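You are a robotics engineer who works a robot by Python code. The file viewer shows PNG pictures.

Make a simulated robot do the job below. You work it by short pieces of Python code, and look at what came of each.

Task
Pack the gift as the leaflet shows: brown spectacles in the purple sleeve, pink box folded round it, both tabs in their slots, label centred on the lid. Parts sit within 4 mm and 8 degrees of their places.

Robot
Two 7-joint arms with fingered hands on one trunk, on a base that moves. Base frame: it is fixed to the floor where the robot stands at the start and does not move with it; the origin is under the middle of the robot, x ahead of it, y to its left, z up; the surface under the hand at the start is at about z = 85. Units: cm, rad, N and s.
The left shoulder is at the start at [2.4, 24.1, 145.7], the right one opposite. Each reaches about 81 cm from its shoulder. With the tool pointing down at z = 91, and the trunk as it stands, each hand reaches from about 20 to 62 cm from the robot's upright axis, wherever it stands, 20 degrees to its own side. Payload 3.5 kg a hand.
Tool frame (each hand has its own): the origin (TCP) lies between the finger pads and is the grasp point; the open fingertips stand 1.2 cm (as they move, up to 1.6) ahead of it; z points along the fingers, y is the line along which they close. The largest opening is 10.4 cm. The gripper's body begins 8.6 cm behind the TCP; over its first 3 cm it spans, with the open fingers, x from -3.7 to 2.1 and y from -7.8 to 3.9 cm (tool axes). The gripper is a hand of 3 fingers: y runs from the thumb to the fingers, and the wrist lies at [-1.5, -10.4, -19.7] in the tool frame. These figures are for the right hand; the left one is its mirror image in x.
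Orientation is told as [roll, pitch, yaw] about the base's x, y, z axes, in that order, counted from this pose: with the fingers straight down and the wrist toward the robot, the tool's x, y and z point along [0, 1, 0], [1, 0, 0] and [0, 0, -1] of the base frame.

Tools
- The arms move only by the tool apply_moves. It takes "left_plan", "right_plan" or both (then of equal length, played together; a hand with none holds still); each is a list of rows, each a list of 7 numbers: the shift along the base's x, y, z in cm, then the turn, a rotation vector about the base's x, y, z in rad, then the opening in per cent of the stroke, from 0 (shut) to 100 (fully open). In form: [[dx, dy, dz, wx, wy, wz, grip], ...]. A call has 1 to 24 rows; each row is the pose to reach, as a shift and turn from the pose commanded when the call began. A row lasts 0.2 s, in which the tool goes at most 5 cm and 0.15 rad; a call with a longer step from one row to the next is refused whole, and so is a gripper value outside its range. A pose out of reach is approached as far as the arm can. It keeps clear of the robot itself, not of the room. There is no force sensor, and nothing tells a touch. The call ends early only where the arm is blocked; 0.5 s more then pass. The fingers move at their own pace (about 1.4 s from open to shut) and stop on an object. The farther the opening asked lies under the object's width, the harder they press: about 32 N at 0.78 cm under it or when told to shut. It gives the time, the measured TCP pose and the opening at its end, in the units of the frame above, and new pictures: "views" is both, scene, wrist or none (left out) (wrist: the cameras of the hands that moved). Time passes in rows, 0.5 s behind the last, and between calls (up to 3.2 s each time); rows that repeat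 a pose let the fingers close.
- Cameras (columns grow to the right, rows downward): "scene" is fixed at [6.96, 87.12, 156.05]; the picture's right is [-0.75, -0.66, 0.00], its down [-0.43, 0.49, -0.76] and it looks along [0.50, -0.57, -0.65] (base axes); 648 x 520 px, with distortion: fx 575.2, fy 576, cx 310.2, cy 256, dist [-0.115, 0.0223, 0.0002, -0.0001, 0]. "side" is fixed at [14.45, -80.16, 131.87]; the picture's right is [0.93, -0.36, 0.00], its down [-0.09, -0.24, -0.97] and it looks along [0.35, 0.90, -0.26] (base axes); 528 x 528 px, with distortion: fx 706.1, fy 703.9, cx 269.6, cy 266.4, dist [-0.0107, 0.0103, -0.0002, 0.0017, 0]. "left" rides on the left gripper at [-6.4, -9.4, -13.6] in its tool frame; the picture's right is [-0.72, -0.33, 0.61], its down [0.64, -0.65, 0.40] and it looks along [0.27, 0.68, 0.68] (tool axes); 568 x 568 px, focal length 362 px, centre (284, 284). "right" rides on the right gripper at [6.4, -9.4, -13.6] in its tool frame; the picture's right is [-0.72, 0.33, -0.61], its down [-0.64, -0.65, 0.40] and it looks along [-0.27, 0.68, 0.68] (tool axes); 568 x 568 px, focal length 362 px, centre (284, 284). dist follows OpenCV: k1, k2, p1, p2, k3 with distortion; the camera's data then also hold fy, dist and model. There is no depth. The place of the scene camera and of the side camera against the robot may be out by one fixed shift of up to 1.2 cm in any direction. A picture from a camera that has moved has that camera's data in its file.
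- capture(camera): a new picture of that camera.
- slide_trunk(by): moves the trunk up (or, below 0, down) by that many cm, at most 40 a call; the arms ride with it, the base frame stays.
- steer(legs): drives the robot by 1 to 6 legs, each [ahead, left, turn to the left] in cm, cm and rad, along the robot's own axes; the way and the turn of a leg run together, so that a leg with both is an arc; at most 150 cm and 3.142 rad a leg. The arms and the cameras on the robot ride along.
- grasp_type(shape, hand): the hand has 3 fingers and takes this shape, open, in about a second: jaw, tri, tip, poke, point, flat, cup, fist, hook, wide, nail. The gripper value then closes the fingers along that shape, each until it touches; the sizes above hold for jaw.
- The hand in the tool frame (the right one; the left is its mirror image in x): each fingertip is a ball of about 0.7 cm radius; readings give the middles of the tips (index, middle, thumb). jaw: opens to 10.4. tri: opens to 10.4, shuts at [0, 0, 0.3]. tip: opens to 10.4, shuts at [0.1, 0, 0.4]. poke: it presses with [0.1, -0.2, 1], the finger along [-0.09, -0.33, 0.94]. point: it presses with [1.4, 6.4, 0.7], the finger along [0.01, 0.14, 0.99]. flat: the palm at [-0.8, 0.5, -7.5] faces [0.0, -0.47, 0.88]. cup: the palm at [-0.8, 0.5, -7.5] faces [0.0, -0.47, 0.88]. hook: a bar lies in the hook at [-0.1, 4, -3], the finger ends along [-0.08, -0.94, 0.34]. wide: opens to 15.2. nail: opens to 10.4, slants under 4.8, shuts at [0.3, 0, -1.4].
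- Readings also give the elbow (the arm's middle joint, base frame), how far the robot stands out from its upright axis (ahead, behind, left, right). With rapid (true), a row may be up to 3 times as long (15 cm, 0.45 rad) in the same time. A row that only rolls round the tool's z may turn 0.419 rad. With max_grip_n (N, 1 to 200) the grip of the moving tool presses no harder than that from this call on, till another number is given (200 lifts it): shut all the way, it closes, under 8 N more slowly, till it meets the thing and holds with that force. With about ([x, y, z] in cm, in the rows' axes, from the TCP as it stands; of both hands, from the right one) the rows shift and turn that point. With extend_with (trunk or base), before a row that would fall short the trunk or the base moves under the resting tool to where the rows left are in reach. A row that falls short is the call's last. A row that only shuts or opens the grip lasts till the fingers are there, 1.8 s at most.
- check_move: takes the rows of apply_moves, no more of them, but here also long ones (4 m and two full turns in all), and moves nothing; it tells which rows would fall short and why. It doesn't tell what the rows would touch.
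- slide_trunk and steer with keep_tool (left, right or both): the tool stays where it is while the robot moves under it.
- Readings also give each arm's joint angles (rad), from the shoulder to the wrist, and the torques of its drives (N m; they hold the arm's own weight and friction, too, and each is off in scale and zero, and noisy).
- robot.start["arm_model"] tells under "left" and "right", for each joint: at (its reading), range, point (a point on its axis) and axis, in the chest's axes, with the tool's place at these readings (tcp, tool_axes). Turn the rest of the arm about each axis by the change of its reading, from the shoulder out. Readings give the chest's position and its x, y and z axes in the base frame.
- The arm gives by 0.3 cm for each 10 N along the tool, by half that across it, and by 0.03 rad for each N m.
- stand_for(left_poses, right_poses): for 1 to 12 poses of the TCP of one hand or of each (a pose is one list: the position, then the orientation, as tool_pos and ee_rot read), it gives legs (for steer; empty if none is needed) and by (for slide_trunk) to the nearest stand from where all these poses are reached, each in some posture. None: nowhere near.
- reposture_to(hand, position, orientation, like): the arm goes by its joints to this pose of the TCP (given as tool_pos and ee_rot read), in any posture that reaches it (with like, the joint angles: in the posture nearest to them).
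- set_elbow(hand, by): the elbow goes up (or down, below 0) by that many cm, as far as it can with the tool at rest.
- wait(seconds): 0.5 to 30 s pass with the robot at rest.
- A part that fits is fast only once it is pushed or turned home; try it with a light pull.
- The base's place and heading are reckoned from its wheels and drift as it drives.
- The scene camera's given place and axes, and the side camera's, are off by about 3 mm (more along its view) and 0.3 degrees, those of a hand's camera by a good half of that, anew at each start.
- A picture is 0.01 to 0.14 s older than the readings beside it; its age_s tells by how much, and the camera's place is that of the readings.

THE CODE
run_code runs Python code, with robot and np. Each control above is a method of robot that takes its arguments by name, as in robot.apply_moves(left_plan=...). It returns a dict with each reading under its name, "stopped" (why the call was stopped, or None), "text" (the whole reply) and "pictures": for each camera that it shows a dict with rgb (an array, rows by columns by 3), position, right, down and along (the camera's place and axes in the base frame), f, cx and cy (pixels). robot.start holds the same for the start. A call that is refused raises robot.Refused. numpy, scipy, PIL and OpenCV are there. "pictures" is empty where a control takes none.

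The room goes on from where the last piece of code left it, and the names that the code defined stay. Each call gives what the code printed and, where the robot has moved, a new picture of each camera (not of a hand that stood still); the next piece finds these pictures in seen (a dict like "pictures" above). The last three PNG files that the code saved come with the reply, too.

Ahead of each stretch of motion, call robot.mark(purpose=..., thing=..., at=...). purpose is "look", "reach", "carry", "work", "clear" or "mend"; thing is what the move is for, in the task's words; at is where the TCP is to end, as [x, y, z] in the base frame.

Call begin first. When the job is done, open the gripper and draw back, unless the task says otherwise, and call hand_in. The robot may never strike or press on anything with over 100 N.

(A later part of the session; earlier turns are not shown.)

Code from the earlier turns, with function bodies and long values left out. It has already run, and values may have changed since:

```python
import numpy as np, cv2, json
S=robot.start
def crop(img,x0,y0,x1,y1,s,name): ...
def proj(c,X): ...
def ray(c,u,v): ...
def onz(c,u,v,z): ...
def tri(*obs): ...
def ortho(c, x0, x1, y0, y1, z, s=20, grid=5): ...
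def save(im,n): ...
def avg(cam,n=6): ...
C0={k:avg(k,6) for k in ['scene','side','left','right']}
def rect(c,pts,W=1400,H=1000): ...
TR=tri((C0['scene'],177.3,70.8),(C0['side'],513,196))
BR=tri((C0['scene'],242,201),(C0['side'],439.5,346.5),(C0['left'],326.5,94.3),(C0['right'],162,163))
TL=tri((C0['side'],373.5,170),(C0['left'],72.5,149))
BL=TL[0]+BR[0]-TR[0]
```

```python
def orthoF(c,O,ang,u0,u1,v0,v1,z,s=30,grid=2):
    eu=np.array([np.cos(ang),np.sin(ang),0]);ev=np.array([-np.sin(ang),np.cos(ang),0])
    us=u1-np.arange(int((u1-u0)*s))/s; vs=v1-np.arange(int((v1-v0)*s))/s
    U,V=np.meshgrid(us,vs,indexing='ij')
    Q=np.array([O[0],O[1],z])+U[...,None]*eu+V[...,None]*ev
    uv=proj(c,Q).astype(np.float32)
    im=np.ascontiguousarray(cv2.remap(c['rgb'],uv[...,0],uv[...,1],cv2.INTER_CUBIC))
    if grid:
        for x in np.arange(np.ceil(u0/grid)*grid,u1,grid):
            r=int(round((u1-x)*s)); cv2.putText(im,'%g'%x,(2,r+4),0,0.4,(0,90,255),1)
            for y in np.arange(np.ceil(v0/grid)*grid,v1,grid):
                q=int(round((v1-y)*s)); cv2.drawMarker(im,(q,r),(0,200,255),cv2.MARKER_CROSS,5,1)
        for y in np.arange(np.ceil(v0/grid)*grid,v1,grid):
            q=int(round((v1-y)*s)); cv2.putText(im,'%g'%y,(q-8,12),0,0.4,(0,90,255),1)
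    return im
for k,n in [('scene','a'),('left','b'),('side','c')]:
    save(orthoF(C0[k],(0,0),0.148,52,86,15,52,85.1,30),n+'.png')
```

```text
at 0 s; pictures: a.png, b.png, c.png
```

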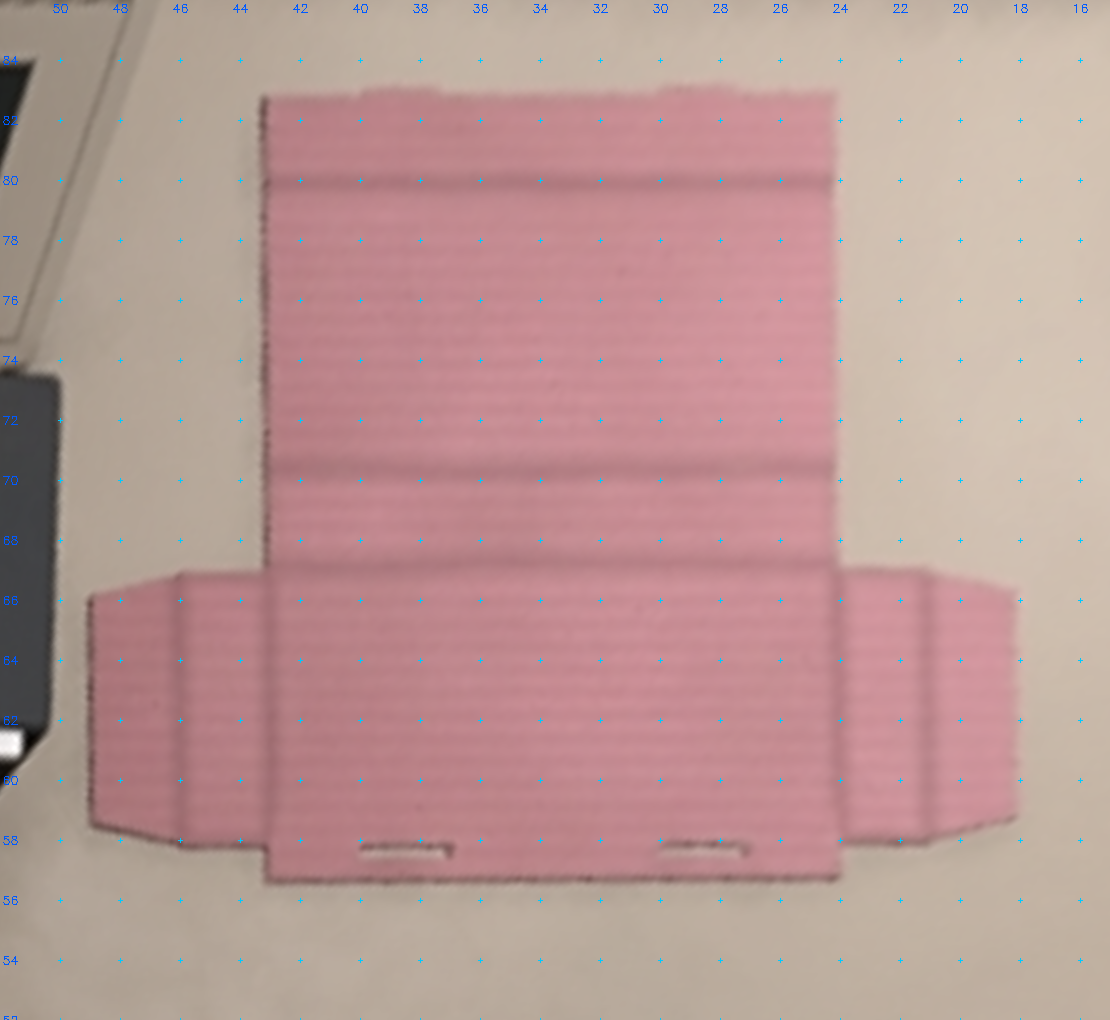

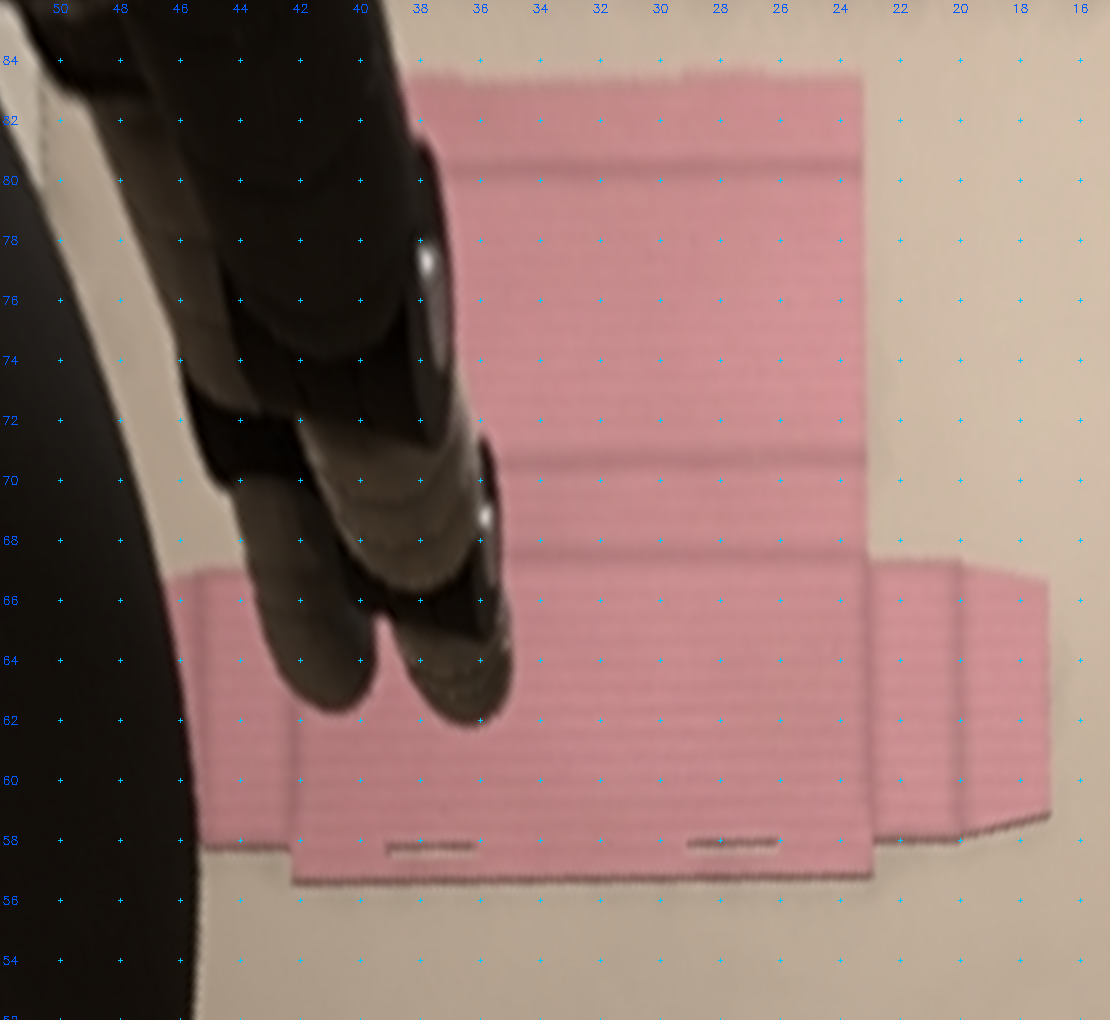

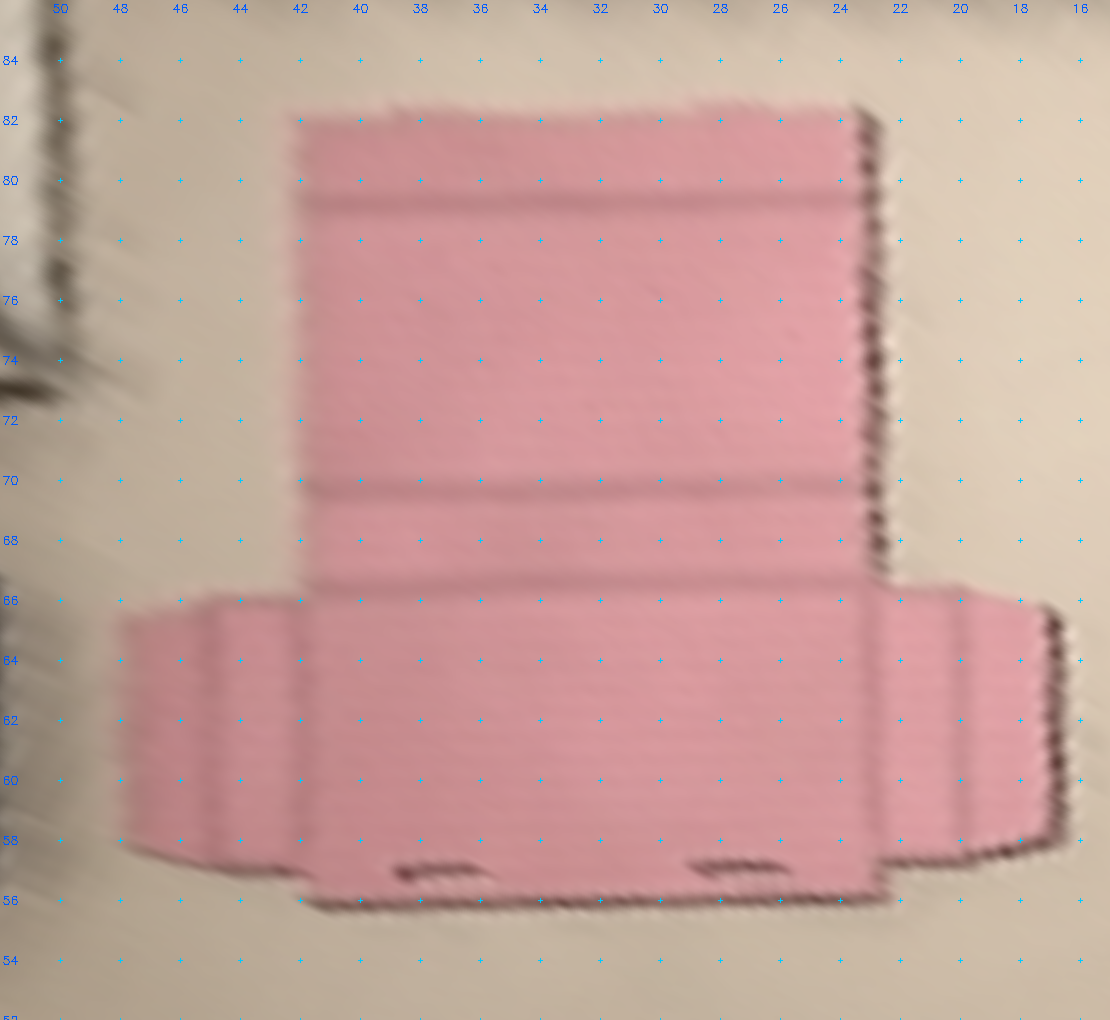

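```python
A0=0.152
def uvz(X,a=A0): return np.array([X[0]*np.cos(a)+X[1]*np.sin(a),-X[0]*np.sin(a)+X[1]*np.cos(a),X[2]]).round(2)
sc,sd,lf,rt=C0['scene'],C0['side'],C0['left'],C0['right']
def S_(x,y): return (sc,70+(x+.5)/4-.5,235+(y+.5)/4-.5)
def D_(x,y): return (sd,130+(x+.5)/5-.5,235+(y+.5)/5-.5)
for n,o in {'lab FR':(S_(529,747),D_(136,169)),'lab FL':(S_(421,859),D_(96,140)),'lab BR':(S_(378,645),D_(288,148)),'lab BL':(S_(269,747),D_(246,119)),
 'disp top FR':(S_(524,636),D_(236,178)),'disp top BR':(S_(308,495),D_(465,150)),'disp bot FR':(S_(550,765),D_(241,338)),'disp bot FL':(S_(316,993),D_(148,270)),'disp top BL':(S_(58,715),D_(352,93)),
 'blank FR':(S_(1007,268),D_(561,571)),'blank FL':(S_(749,564),D_(332,418)),'blank BR':(S_(548,65),D_(1144,442)),'blank BL':(S_(267,301),D_(878,317))}.items():
    X,e=tri(*o); print(n,uvz(X),e)
def R_(x,y): return (rt,0+(x+.5)/4.5-.5,170+(y+.5)/4.5-.5)
def L_(x,y): return (lf,335+(x+.5)/5-.5,0+(y+.5)/5-.5)
def D2(x,y): return (sd,260+(x+.5)/5-.5,330+(y+.5)/5-.5)
def S2(x,y): return (sc,255+(x+.5)/6-.5,160+(y+.5)/6-.5)
for n,o in {'tray FL':(R_(45,650),L_(535,752)),'tray BL':(R_(548,62),L_(42,562)),'tray FR':(R_(780,1000),L_(1145,85)),'tray BR':(R_(1043,408),L_(452,74)),
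 'hinge L':(R_(282,545),L_(488,605)),'hinge R':(R_(722,777),L_(838,206)),'tip L':(R_(272,623),L_(567,587)),'tip R':(R_(655,833),L_(890,250)),
 'mouth near':(R_(862,630),L_(692,140))}.items():
    X,e=tri(*o); print(n,uvz(X),e)
print('edge',uvz(onz(sc,466,172,85)),uvz(onz(sc,190,519,85)))
print('base rim',[onz(sc,u,v,22).round(1) for u,v in [(468,500),(490,460),(530,437)]])
save(orthoF(rt,(0,0),A0,50,82,-18,14,86.8,32),'a.png')
save(orthoF(lf,(0,0),A0,50,82,-18,14,86.8,32),'b.png')
save(orthoF(sc,(0,0),A0,50,82,-18,14,86.8,32),'c.png')
```

```text
lab FR [54.4  57.05 92.13] [0.28, 0.28]
lab FL [54.5  62.11 92.25] [0.28, 0.28]
lab BR [61.32 56.8  92.19] [0.23, 0.23]
lab BL [61.44 61.83 92.35] [0.2, 0.2]
disp top FR [57.54 53.7  92.06] [0.2, 0.2]
disp top BR [68.16 53.26 91.99] [0.19, 0.19]
disp bot FR [57.48 53.89 84.76] [0.08, 0.08]
disp bot FL [57.91 65.25 84.93] [0.35, 0.35]
disp top BL [68.18 64.9  92.16] [0.35, 0.35]
blank FR [57.03 23.44 84.65] [0.11, 0.11]
blank FL [56.8  42.69 84.69] [0.17, 0.17]
blank BR [83.11 23.72 84.79] [0.07, 0.07]
blank BL [82.96 42.76 84.78] [0.13, 0.13]
tray FL [54.83  7.6  85.34] [0.47, 0.47]
tray BL [79.26  7.64 85.25] [0.17, 0.17]
tray FR [ 54.54 -12.38  86.1 ] [0.26, 0.26]
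tray BR [ 78.75 -12.66  85.68] [0.27, 0.27]
hinge L [59.42  4.76 86.11] [0.22, 0.22]
hinge R [59.34 -8.06 86.49] [0.23, 0.23]
tip L [57.35  3.8  86.36] [0.22, 0.22]
tip R [57.08 -7.17 86.22] [0.22, 0.22]
mouth near [65.97 -9.95 86.33] [0.2, 0.2]
edge [ 50.87 -30.92  85.  ] [50.38 65.87 85.  ]
base rim [array([21.3, 12.1, 22. ]), array([22.6, -1.2, 22. ]), array([ 17.5, -14.4,  22. ])]
at 0 s; pictures: a.png, b.png, c.png
```

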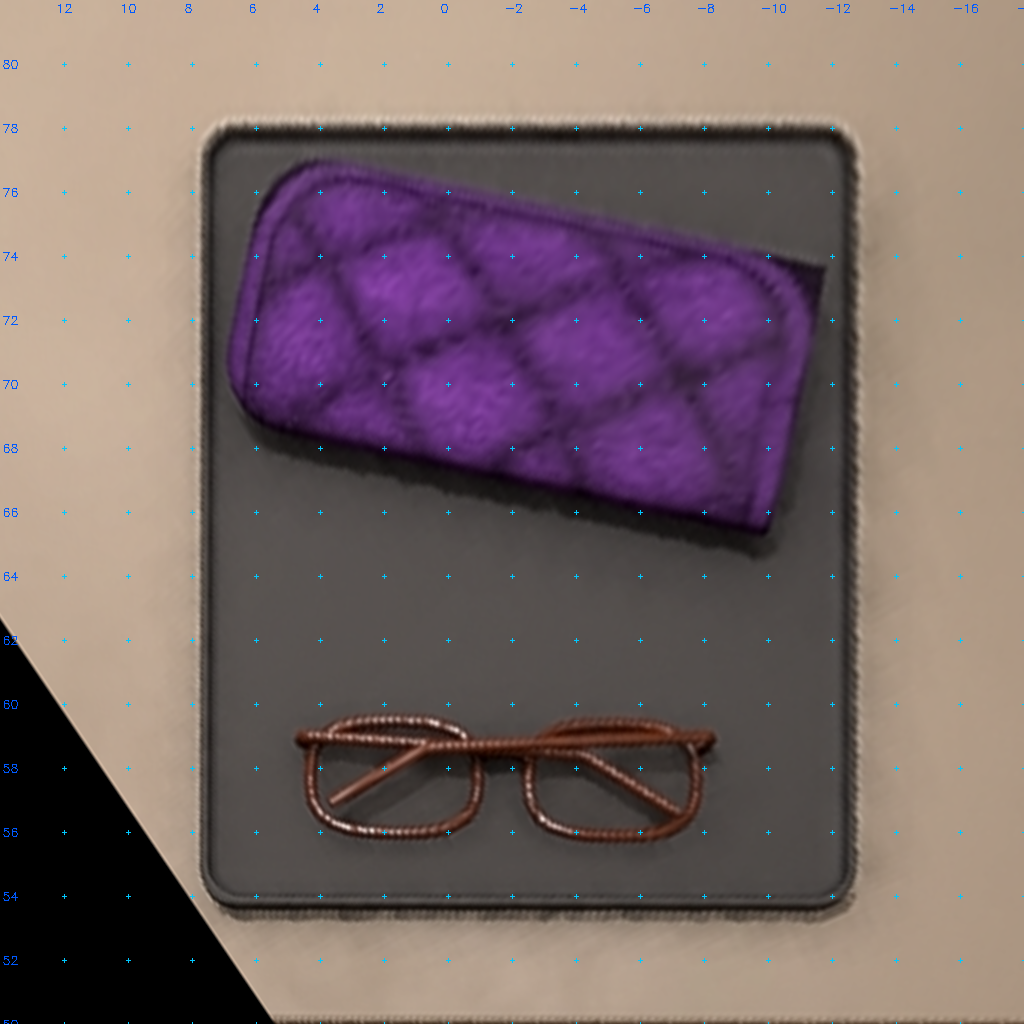

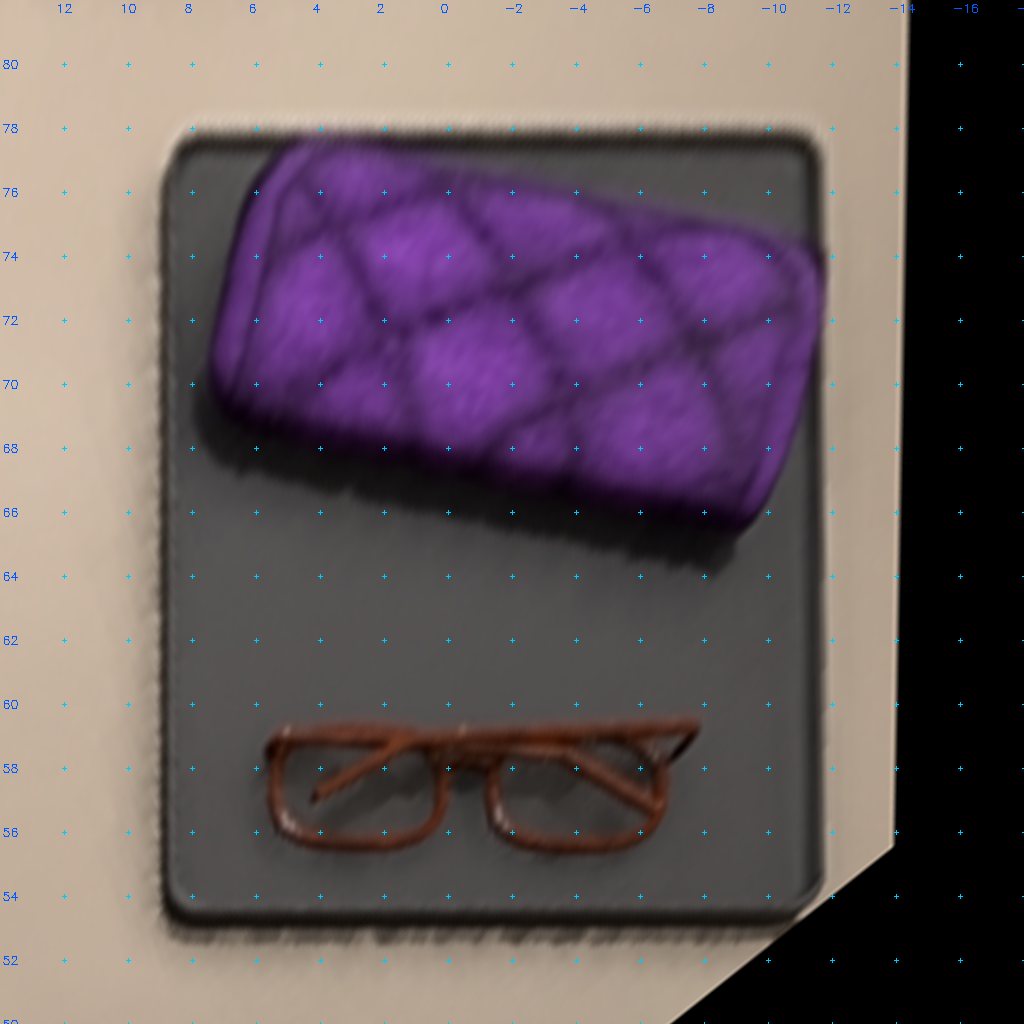

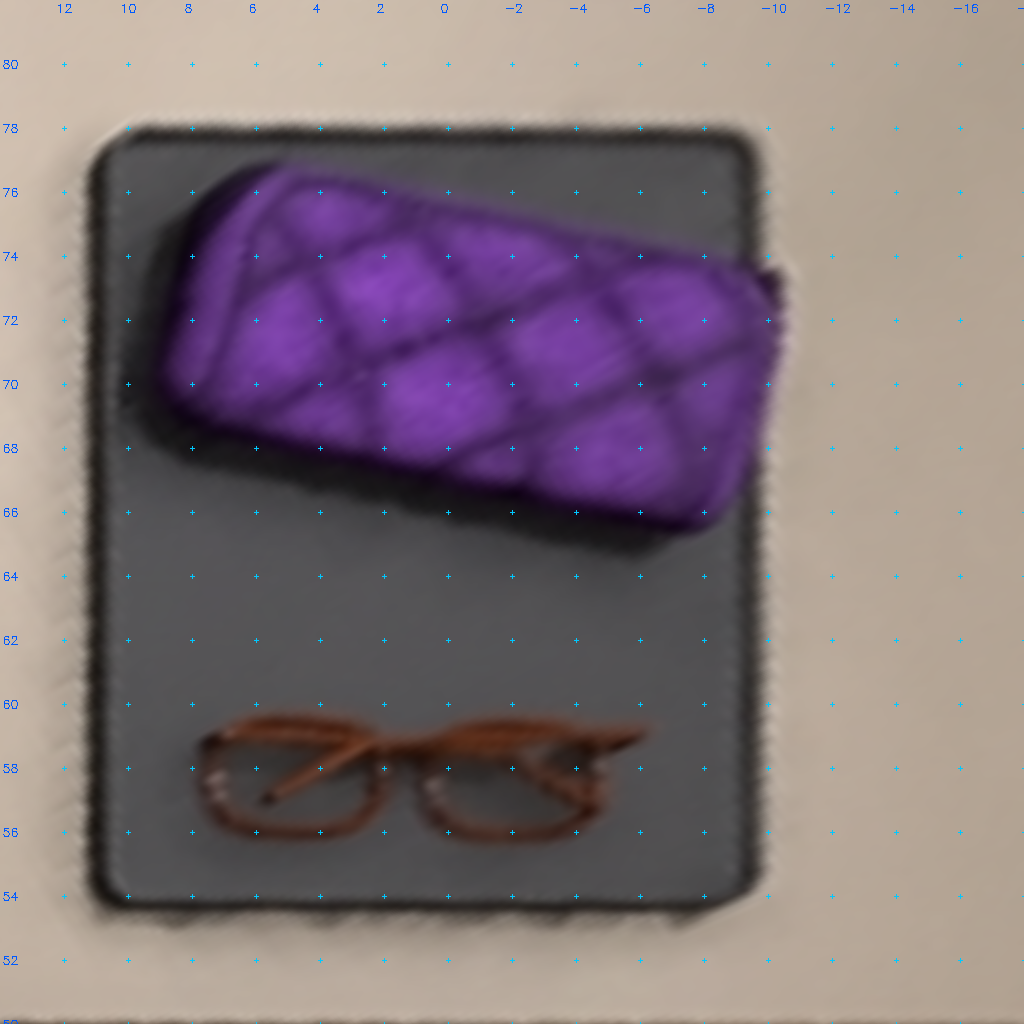

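```python
crop(rt['rgb'],170,400,290,530,8,'a.png')
crop(rt['rgb'],275,215,385,320,9,'b.png')
crop(lf['rgb'],290,410,400,520,9,'c.png')
```

```text
at 0 s; pictures: a.png, b.png, c.png
```

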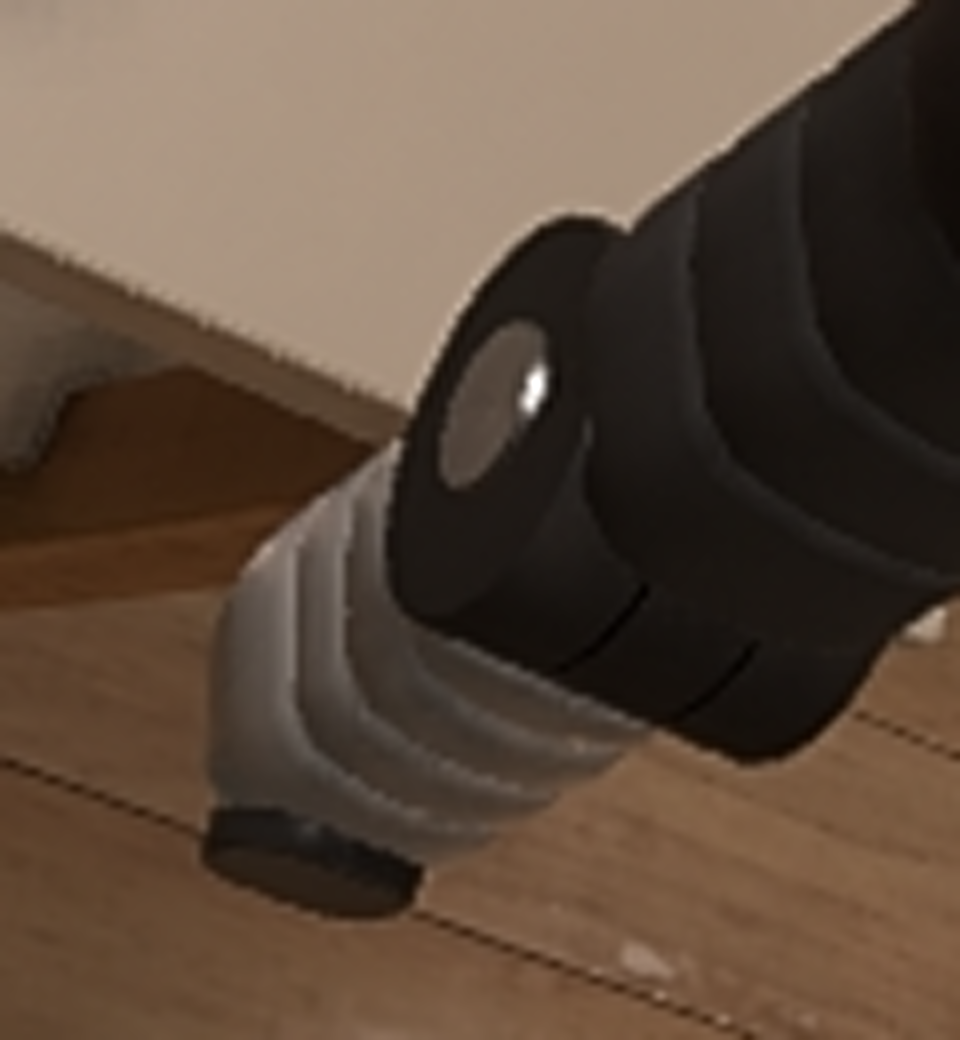

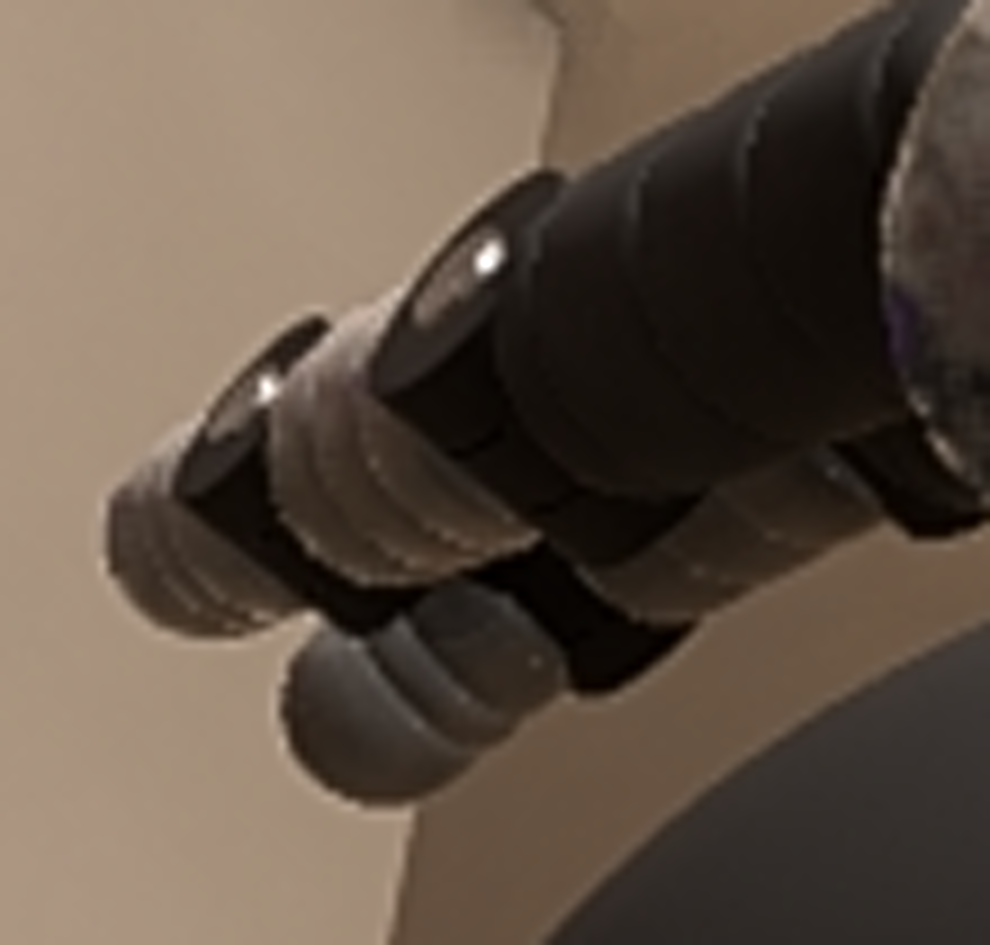

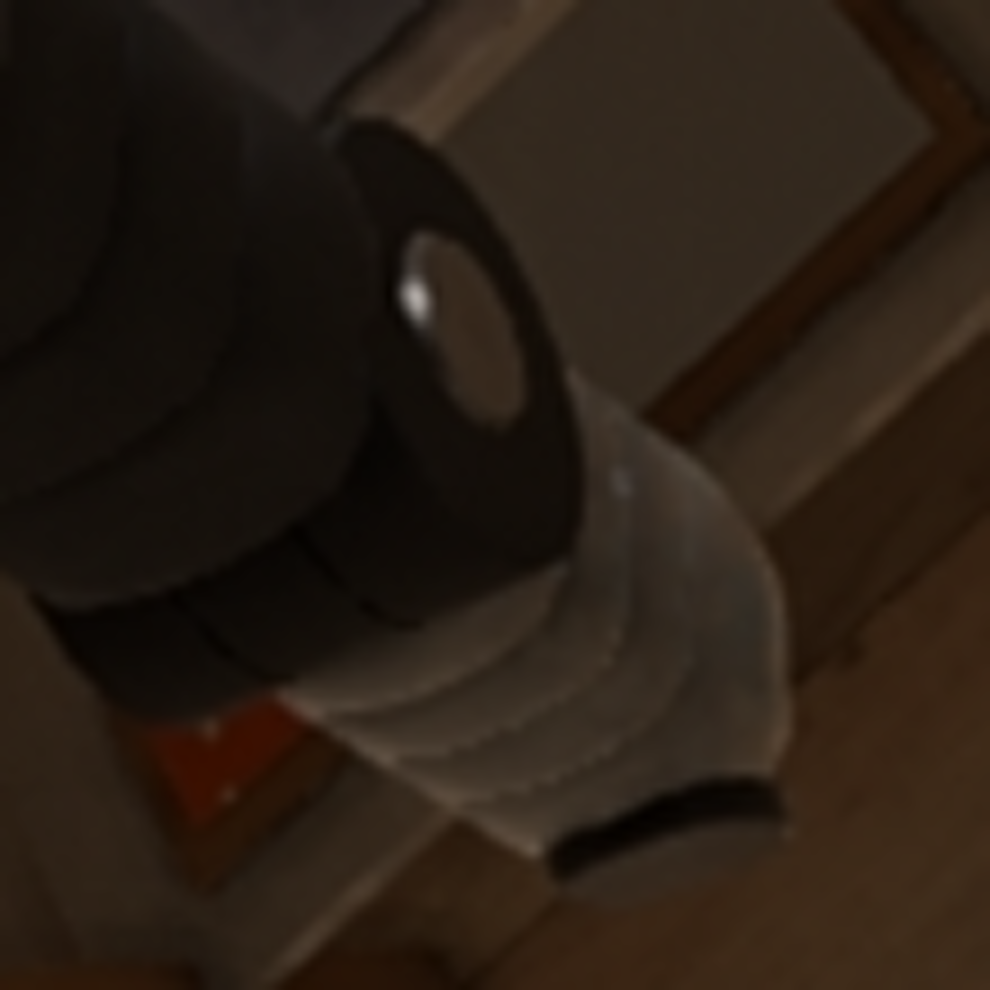

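```python
crop(sd['rgb'],215,80,355,220,7,'a.png')
crop(sd['rgb'],0,100,130,240,7,'b.png')
crop(sc['rgb'],400,180,560,325,7,'c.png')
```

```text
at 0 s; pictures: a.png, b.png, c.png
```

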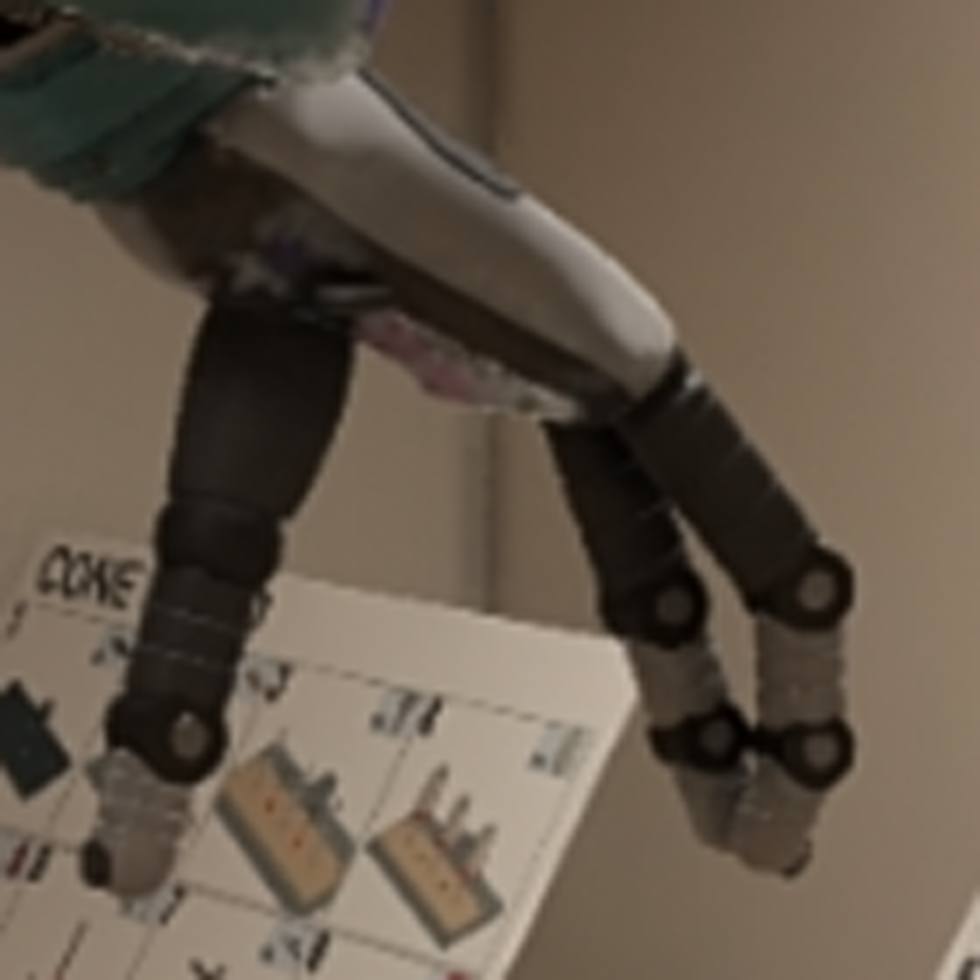

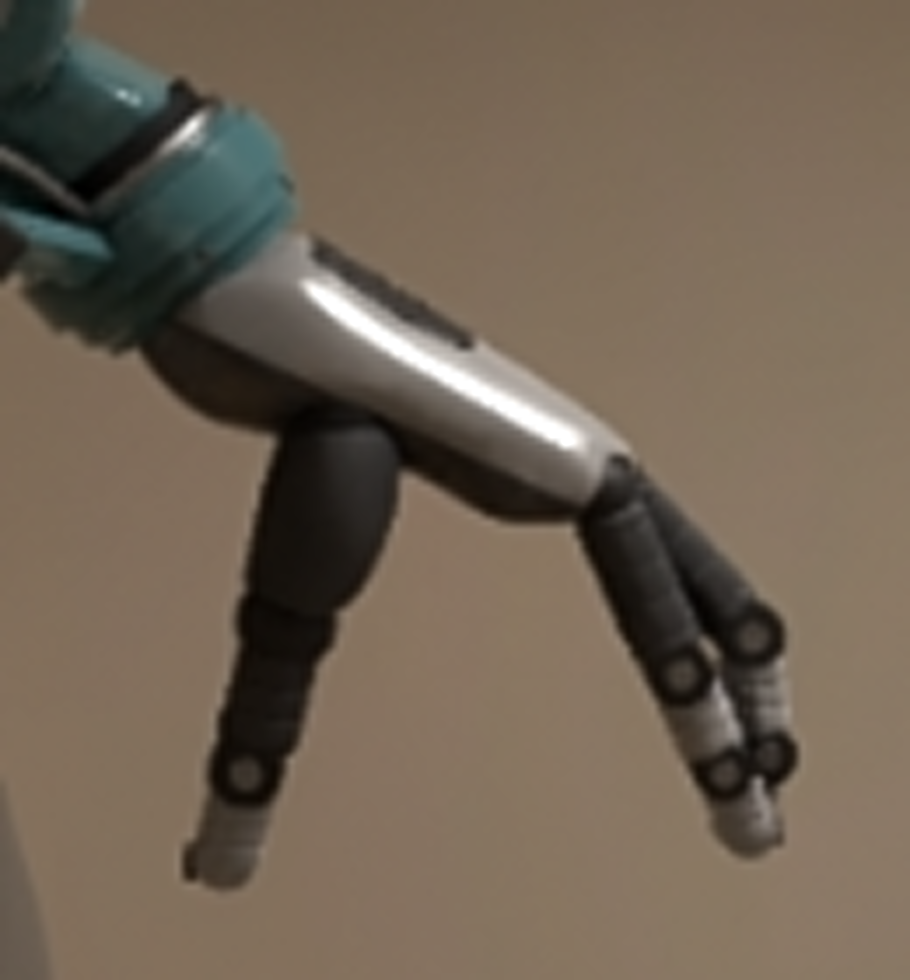

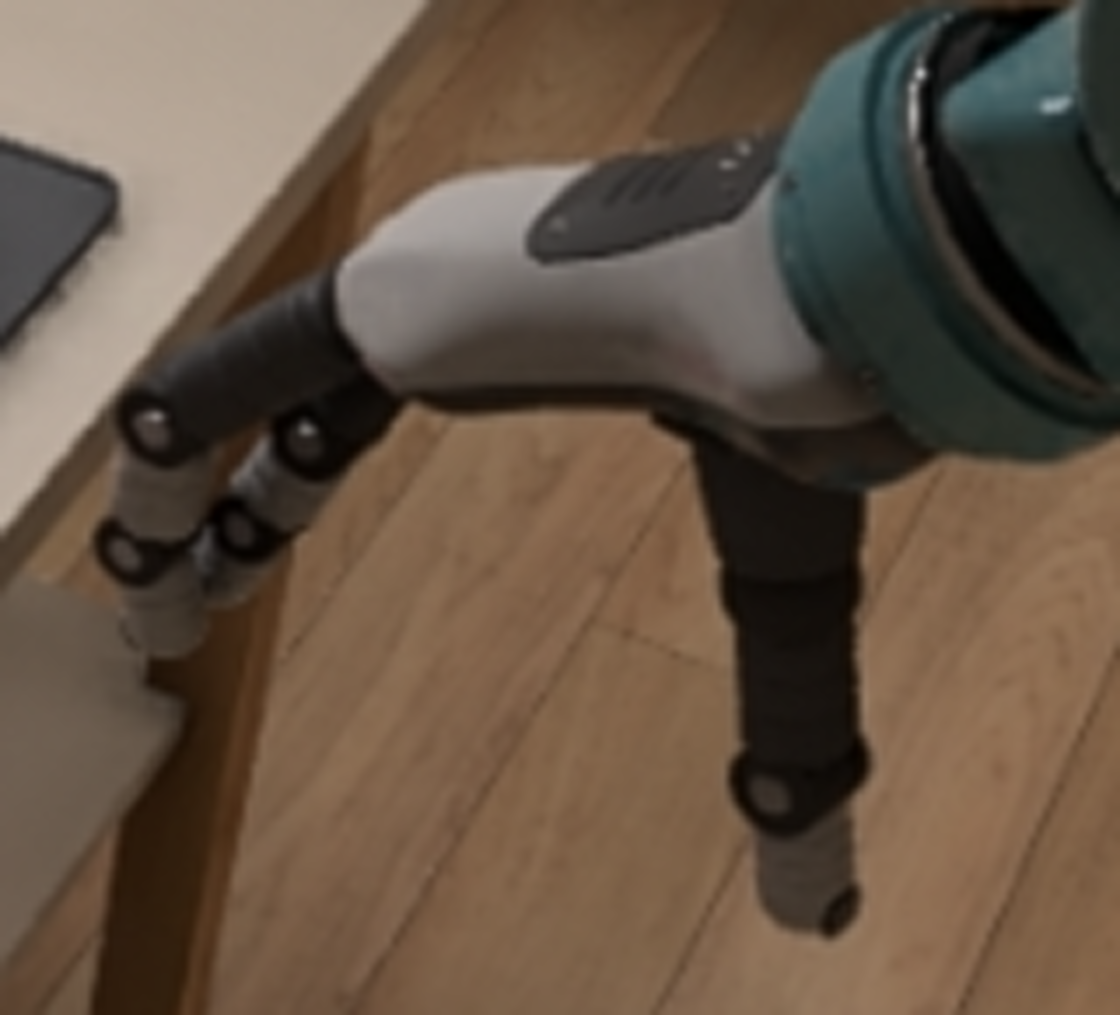

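```python
from scipy.spatial.transform import Rotation as Rot, Slerp
R0=np.array([[0,1,0],[1,0,0],[0,0,-1.]])
def Rof(e): return Rot.from_euler('xyz',e).as_matrix()@R0
def eof(R): return Rot.from_matrix(R@R0.T).as_euler('xyz')
x0,y0,h0=S['robot x, y, heading']
A0=0.154
tx=22*np.cos(A0)-30*np.sin(A0); ty=22*np.sin(A0)+30*np.cos(A0)
th=A0-h0; a=h0+th/2
d=np.array([tx-x0,ty-y0]); leg=np.array([d[0]*np.cos(a)+d[1]*np.sin(a),-d[0]*np.sin(a)+d[1]*np.cos(a)])/np.sinc(th/2/np.pi)
print(tx,ty,leg,th)
robot.mark(purpose='reach',thing='purple sleeve',at=[70.5,7.5,87])
r=robot.steer(legs=[[float(leg[0]),float(leg[1]),float(th)]])
print(r['text'])
```

```text
17.13787884847585 33.019586741432185 [19.74638313 31.51188965] 0.159
t: 2.7
left_tool_pos: [37.2, 71.87, 109.97]
left_ee_rot: [0.001, 0.001, 0.145]
left_gripper_width: 10.36
left_shape: jaw
left_fingertips: [[-0.6, 5.8, 0.27], [1.11, 5.87, 0.36], [0.03, -5.89, 0.19]]
left_joint angles: [-0.684, 0.463, 0.48, 2.484, 0.611, -1.225, 0.106]
left_joint torques: [-0.63, 4.17, 2.06, 3.61, 0.13, 0.84, 0.03]
left_elbow: [-0.56, 69.04, 123.83]
right_tool_pos: [64.27, 40.0, 117.63]
right_ee_rot: [0.001, 0.001, 0.144]
right_gripper_width: 10.39
right_shape: jaw
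right_fingertips: [[0.59, 5.78, 0.3], [-1.12, 5.9, 0.45], [0.0, -5.85, 0.15]]
right_joint angles: [1.265, 0.234, -1.477, 1.717, -2.515, 1.552, -1.696]
right_joint torques: [13.25, -0.71, 6.43, 1.7, -0.47, -0.14, 0.04]
right_elbow: [52.11, 8.88, 136.78]
trunk travel left (down, up): [-55.1, 20.3]
robot x, y, heading: [17.75, 32.5, 0.147]
stands out: [54.9, 24.0, 45.8, 33.6]
chest position: [17.87, 32.6, 145.7]
chest axes: [[0.9895, 0.1442, -0.0124], [-0.1442, 0.9895, -0.0005], [0.0122, 0.0023, 0.9999]]
at 3 s; pictures: scene, right, left, side
```

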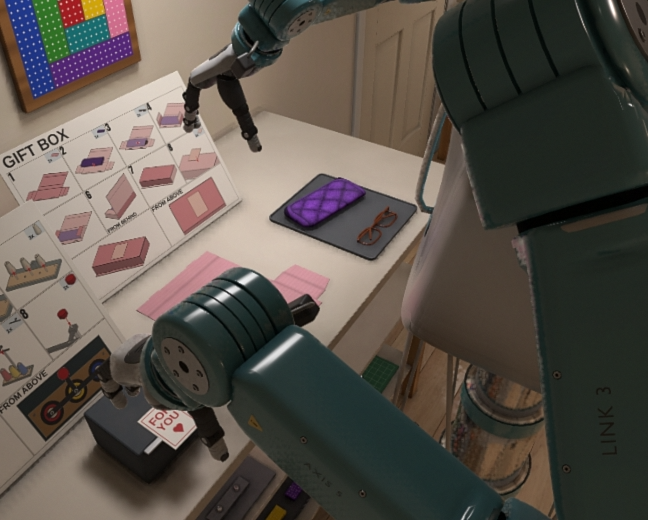

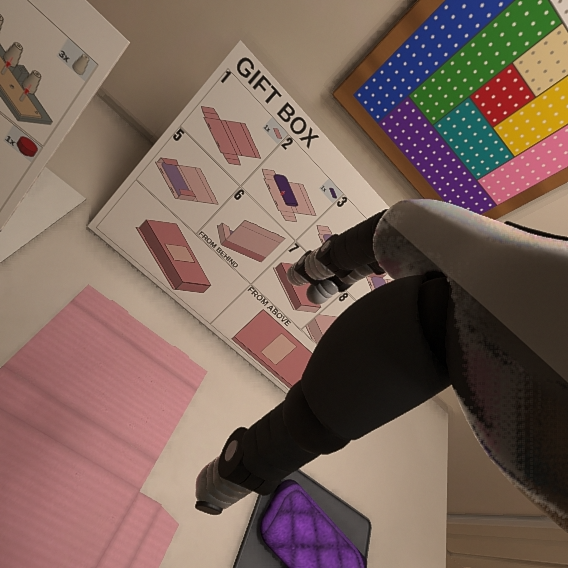

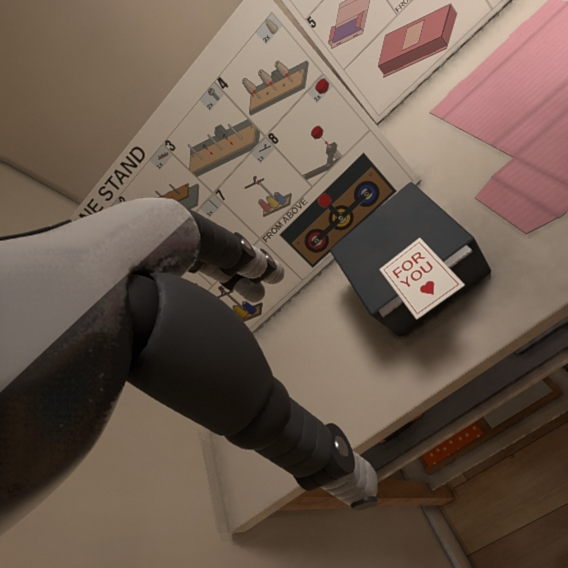

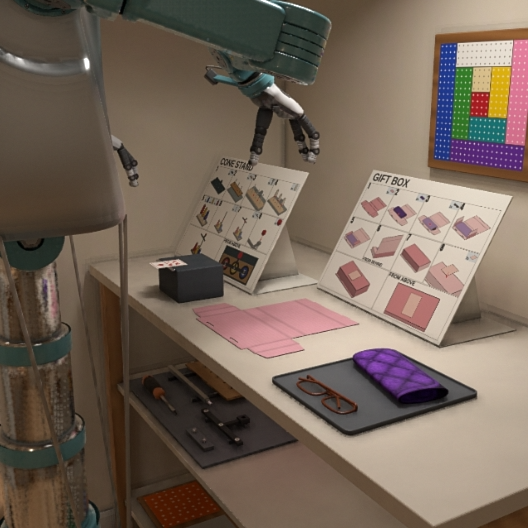

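```python
from scipy.optimize import least_squares
from scipy.ndimage import map_coordinates, gaussian_filter
ST=r
C1={k:avg(k,5) for k in ['left','right','side']}
A=0.150   # working frame: u,v = base frame turned by A
RA=Rot.from_euler('z',A).as_matrix()
def toT(X): return np.asarray(X,float)@RA
def toB(X): return np.asarray(X,float)@RA.T
def camT(c):
    d=dict(c)
    for k in ['position','right','down','along']: d[k]=toT(c[k])
    return d
def adj(c,m,g=None):
    # m: mount correction in camera axes (3 shift cm, 3 rot rad); g: planar stand offset about the start
    M=np.stack([c['right'],c['down'],c['along']],1)
    U,_,Vt=np.linalg.svd(M); M=U@Vt
    p=c['position']+M@m[:3]; M=M@Rot.from_rotvec(m[3:]).as_matrix()
    if g is not None:
        G=Rot.from_euler('z',g[2]).as_matrix(); p=G@p+np.array([g[0],g[1],0]); M=G@M
    d=dict(c); d['position']=p; d['right'],d['down'],d['along']=M.T
    return d
for k,n in [('left','a'),('right','b')]:
    save(orthoF(camT(C1[k]),(0,0),0,52,86,15,52,85.0,30),n+'.png')
save(orthoF(camT(C1['left']),(0,0),0,50,72,48,70,92.2,40,1),'c.png')
```

```text
at 3 s; pictures: a.png, b.png, c.png
```

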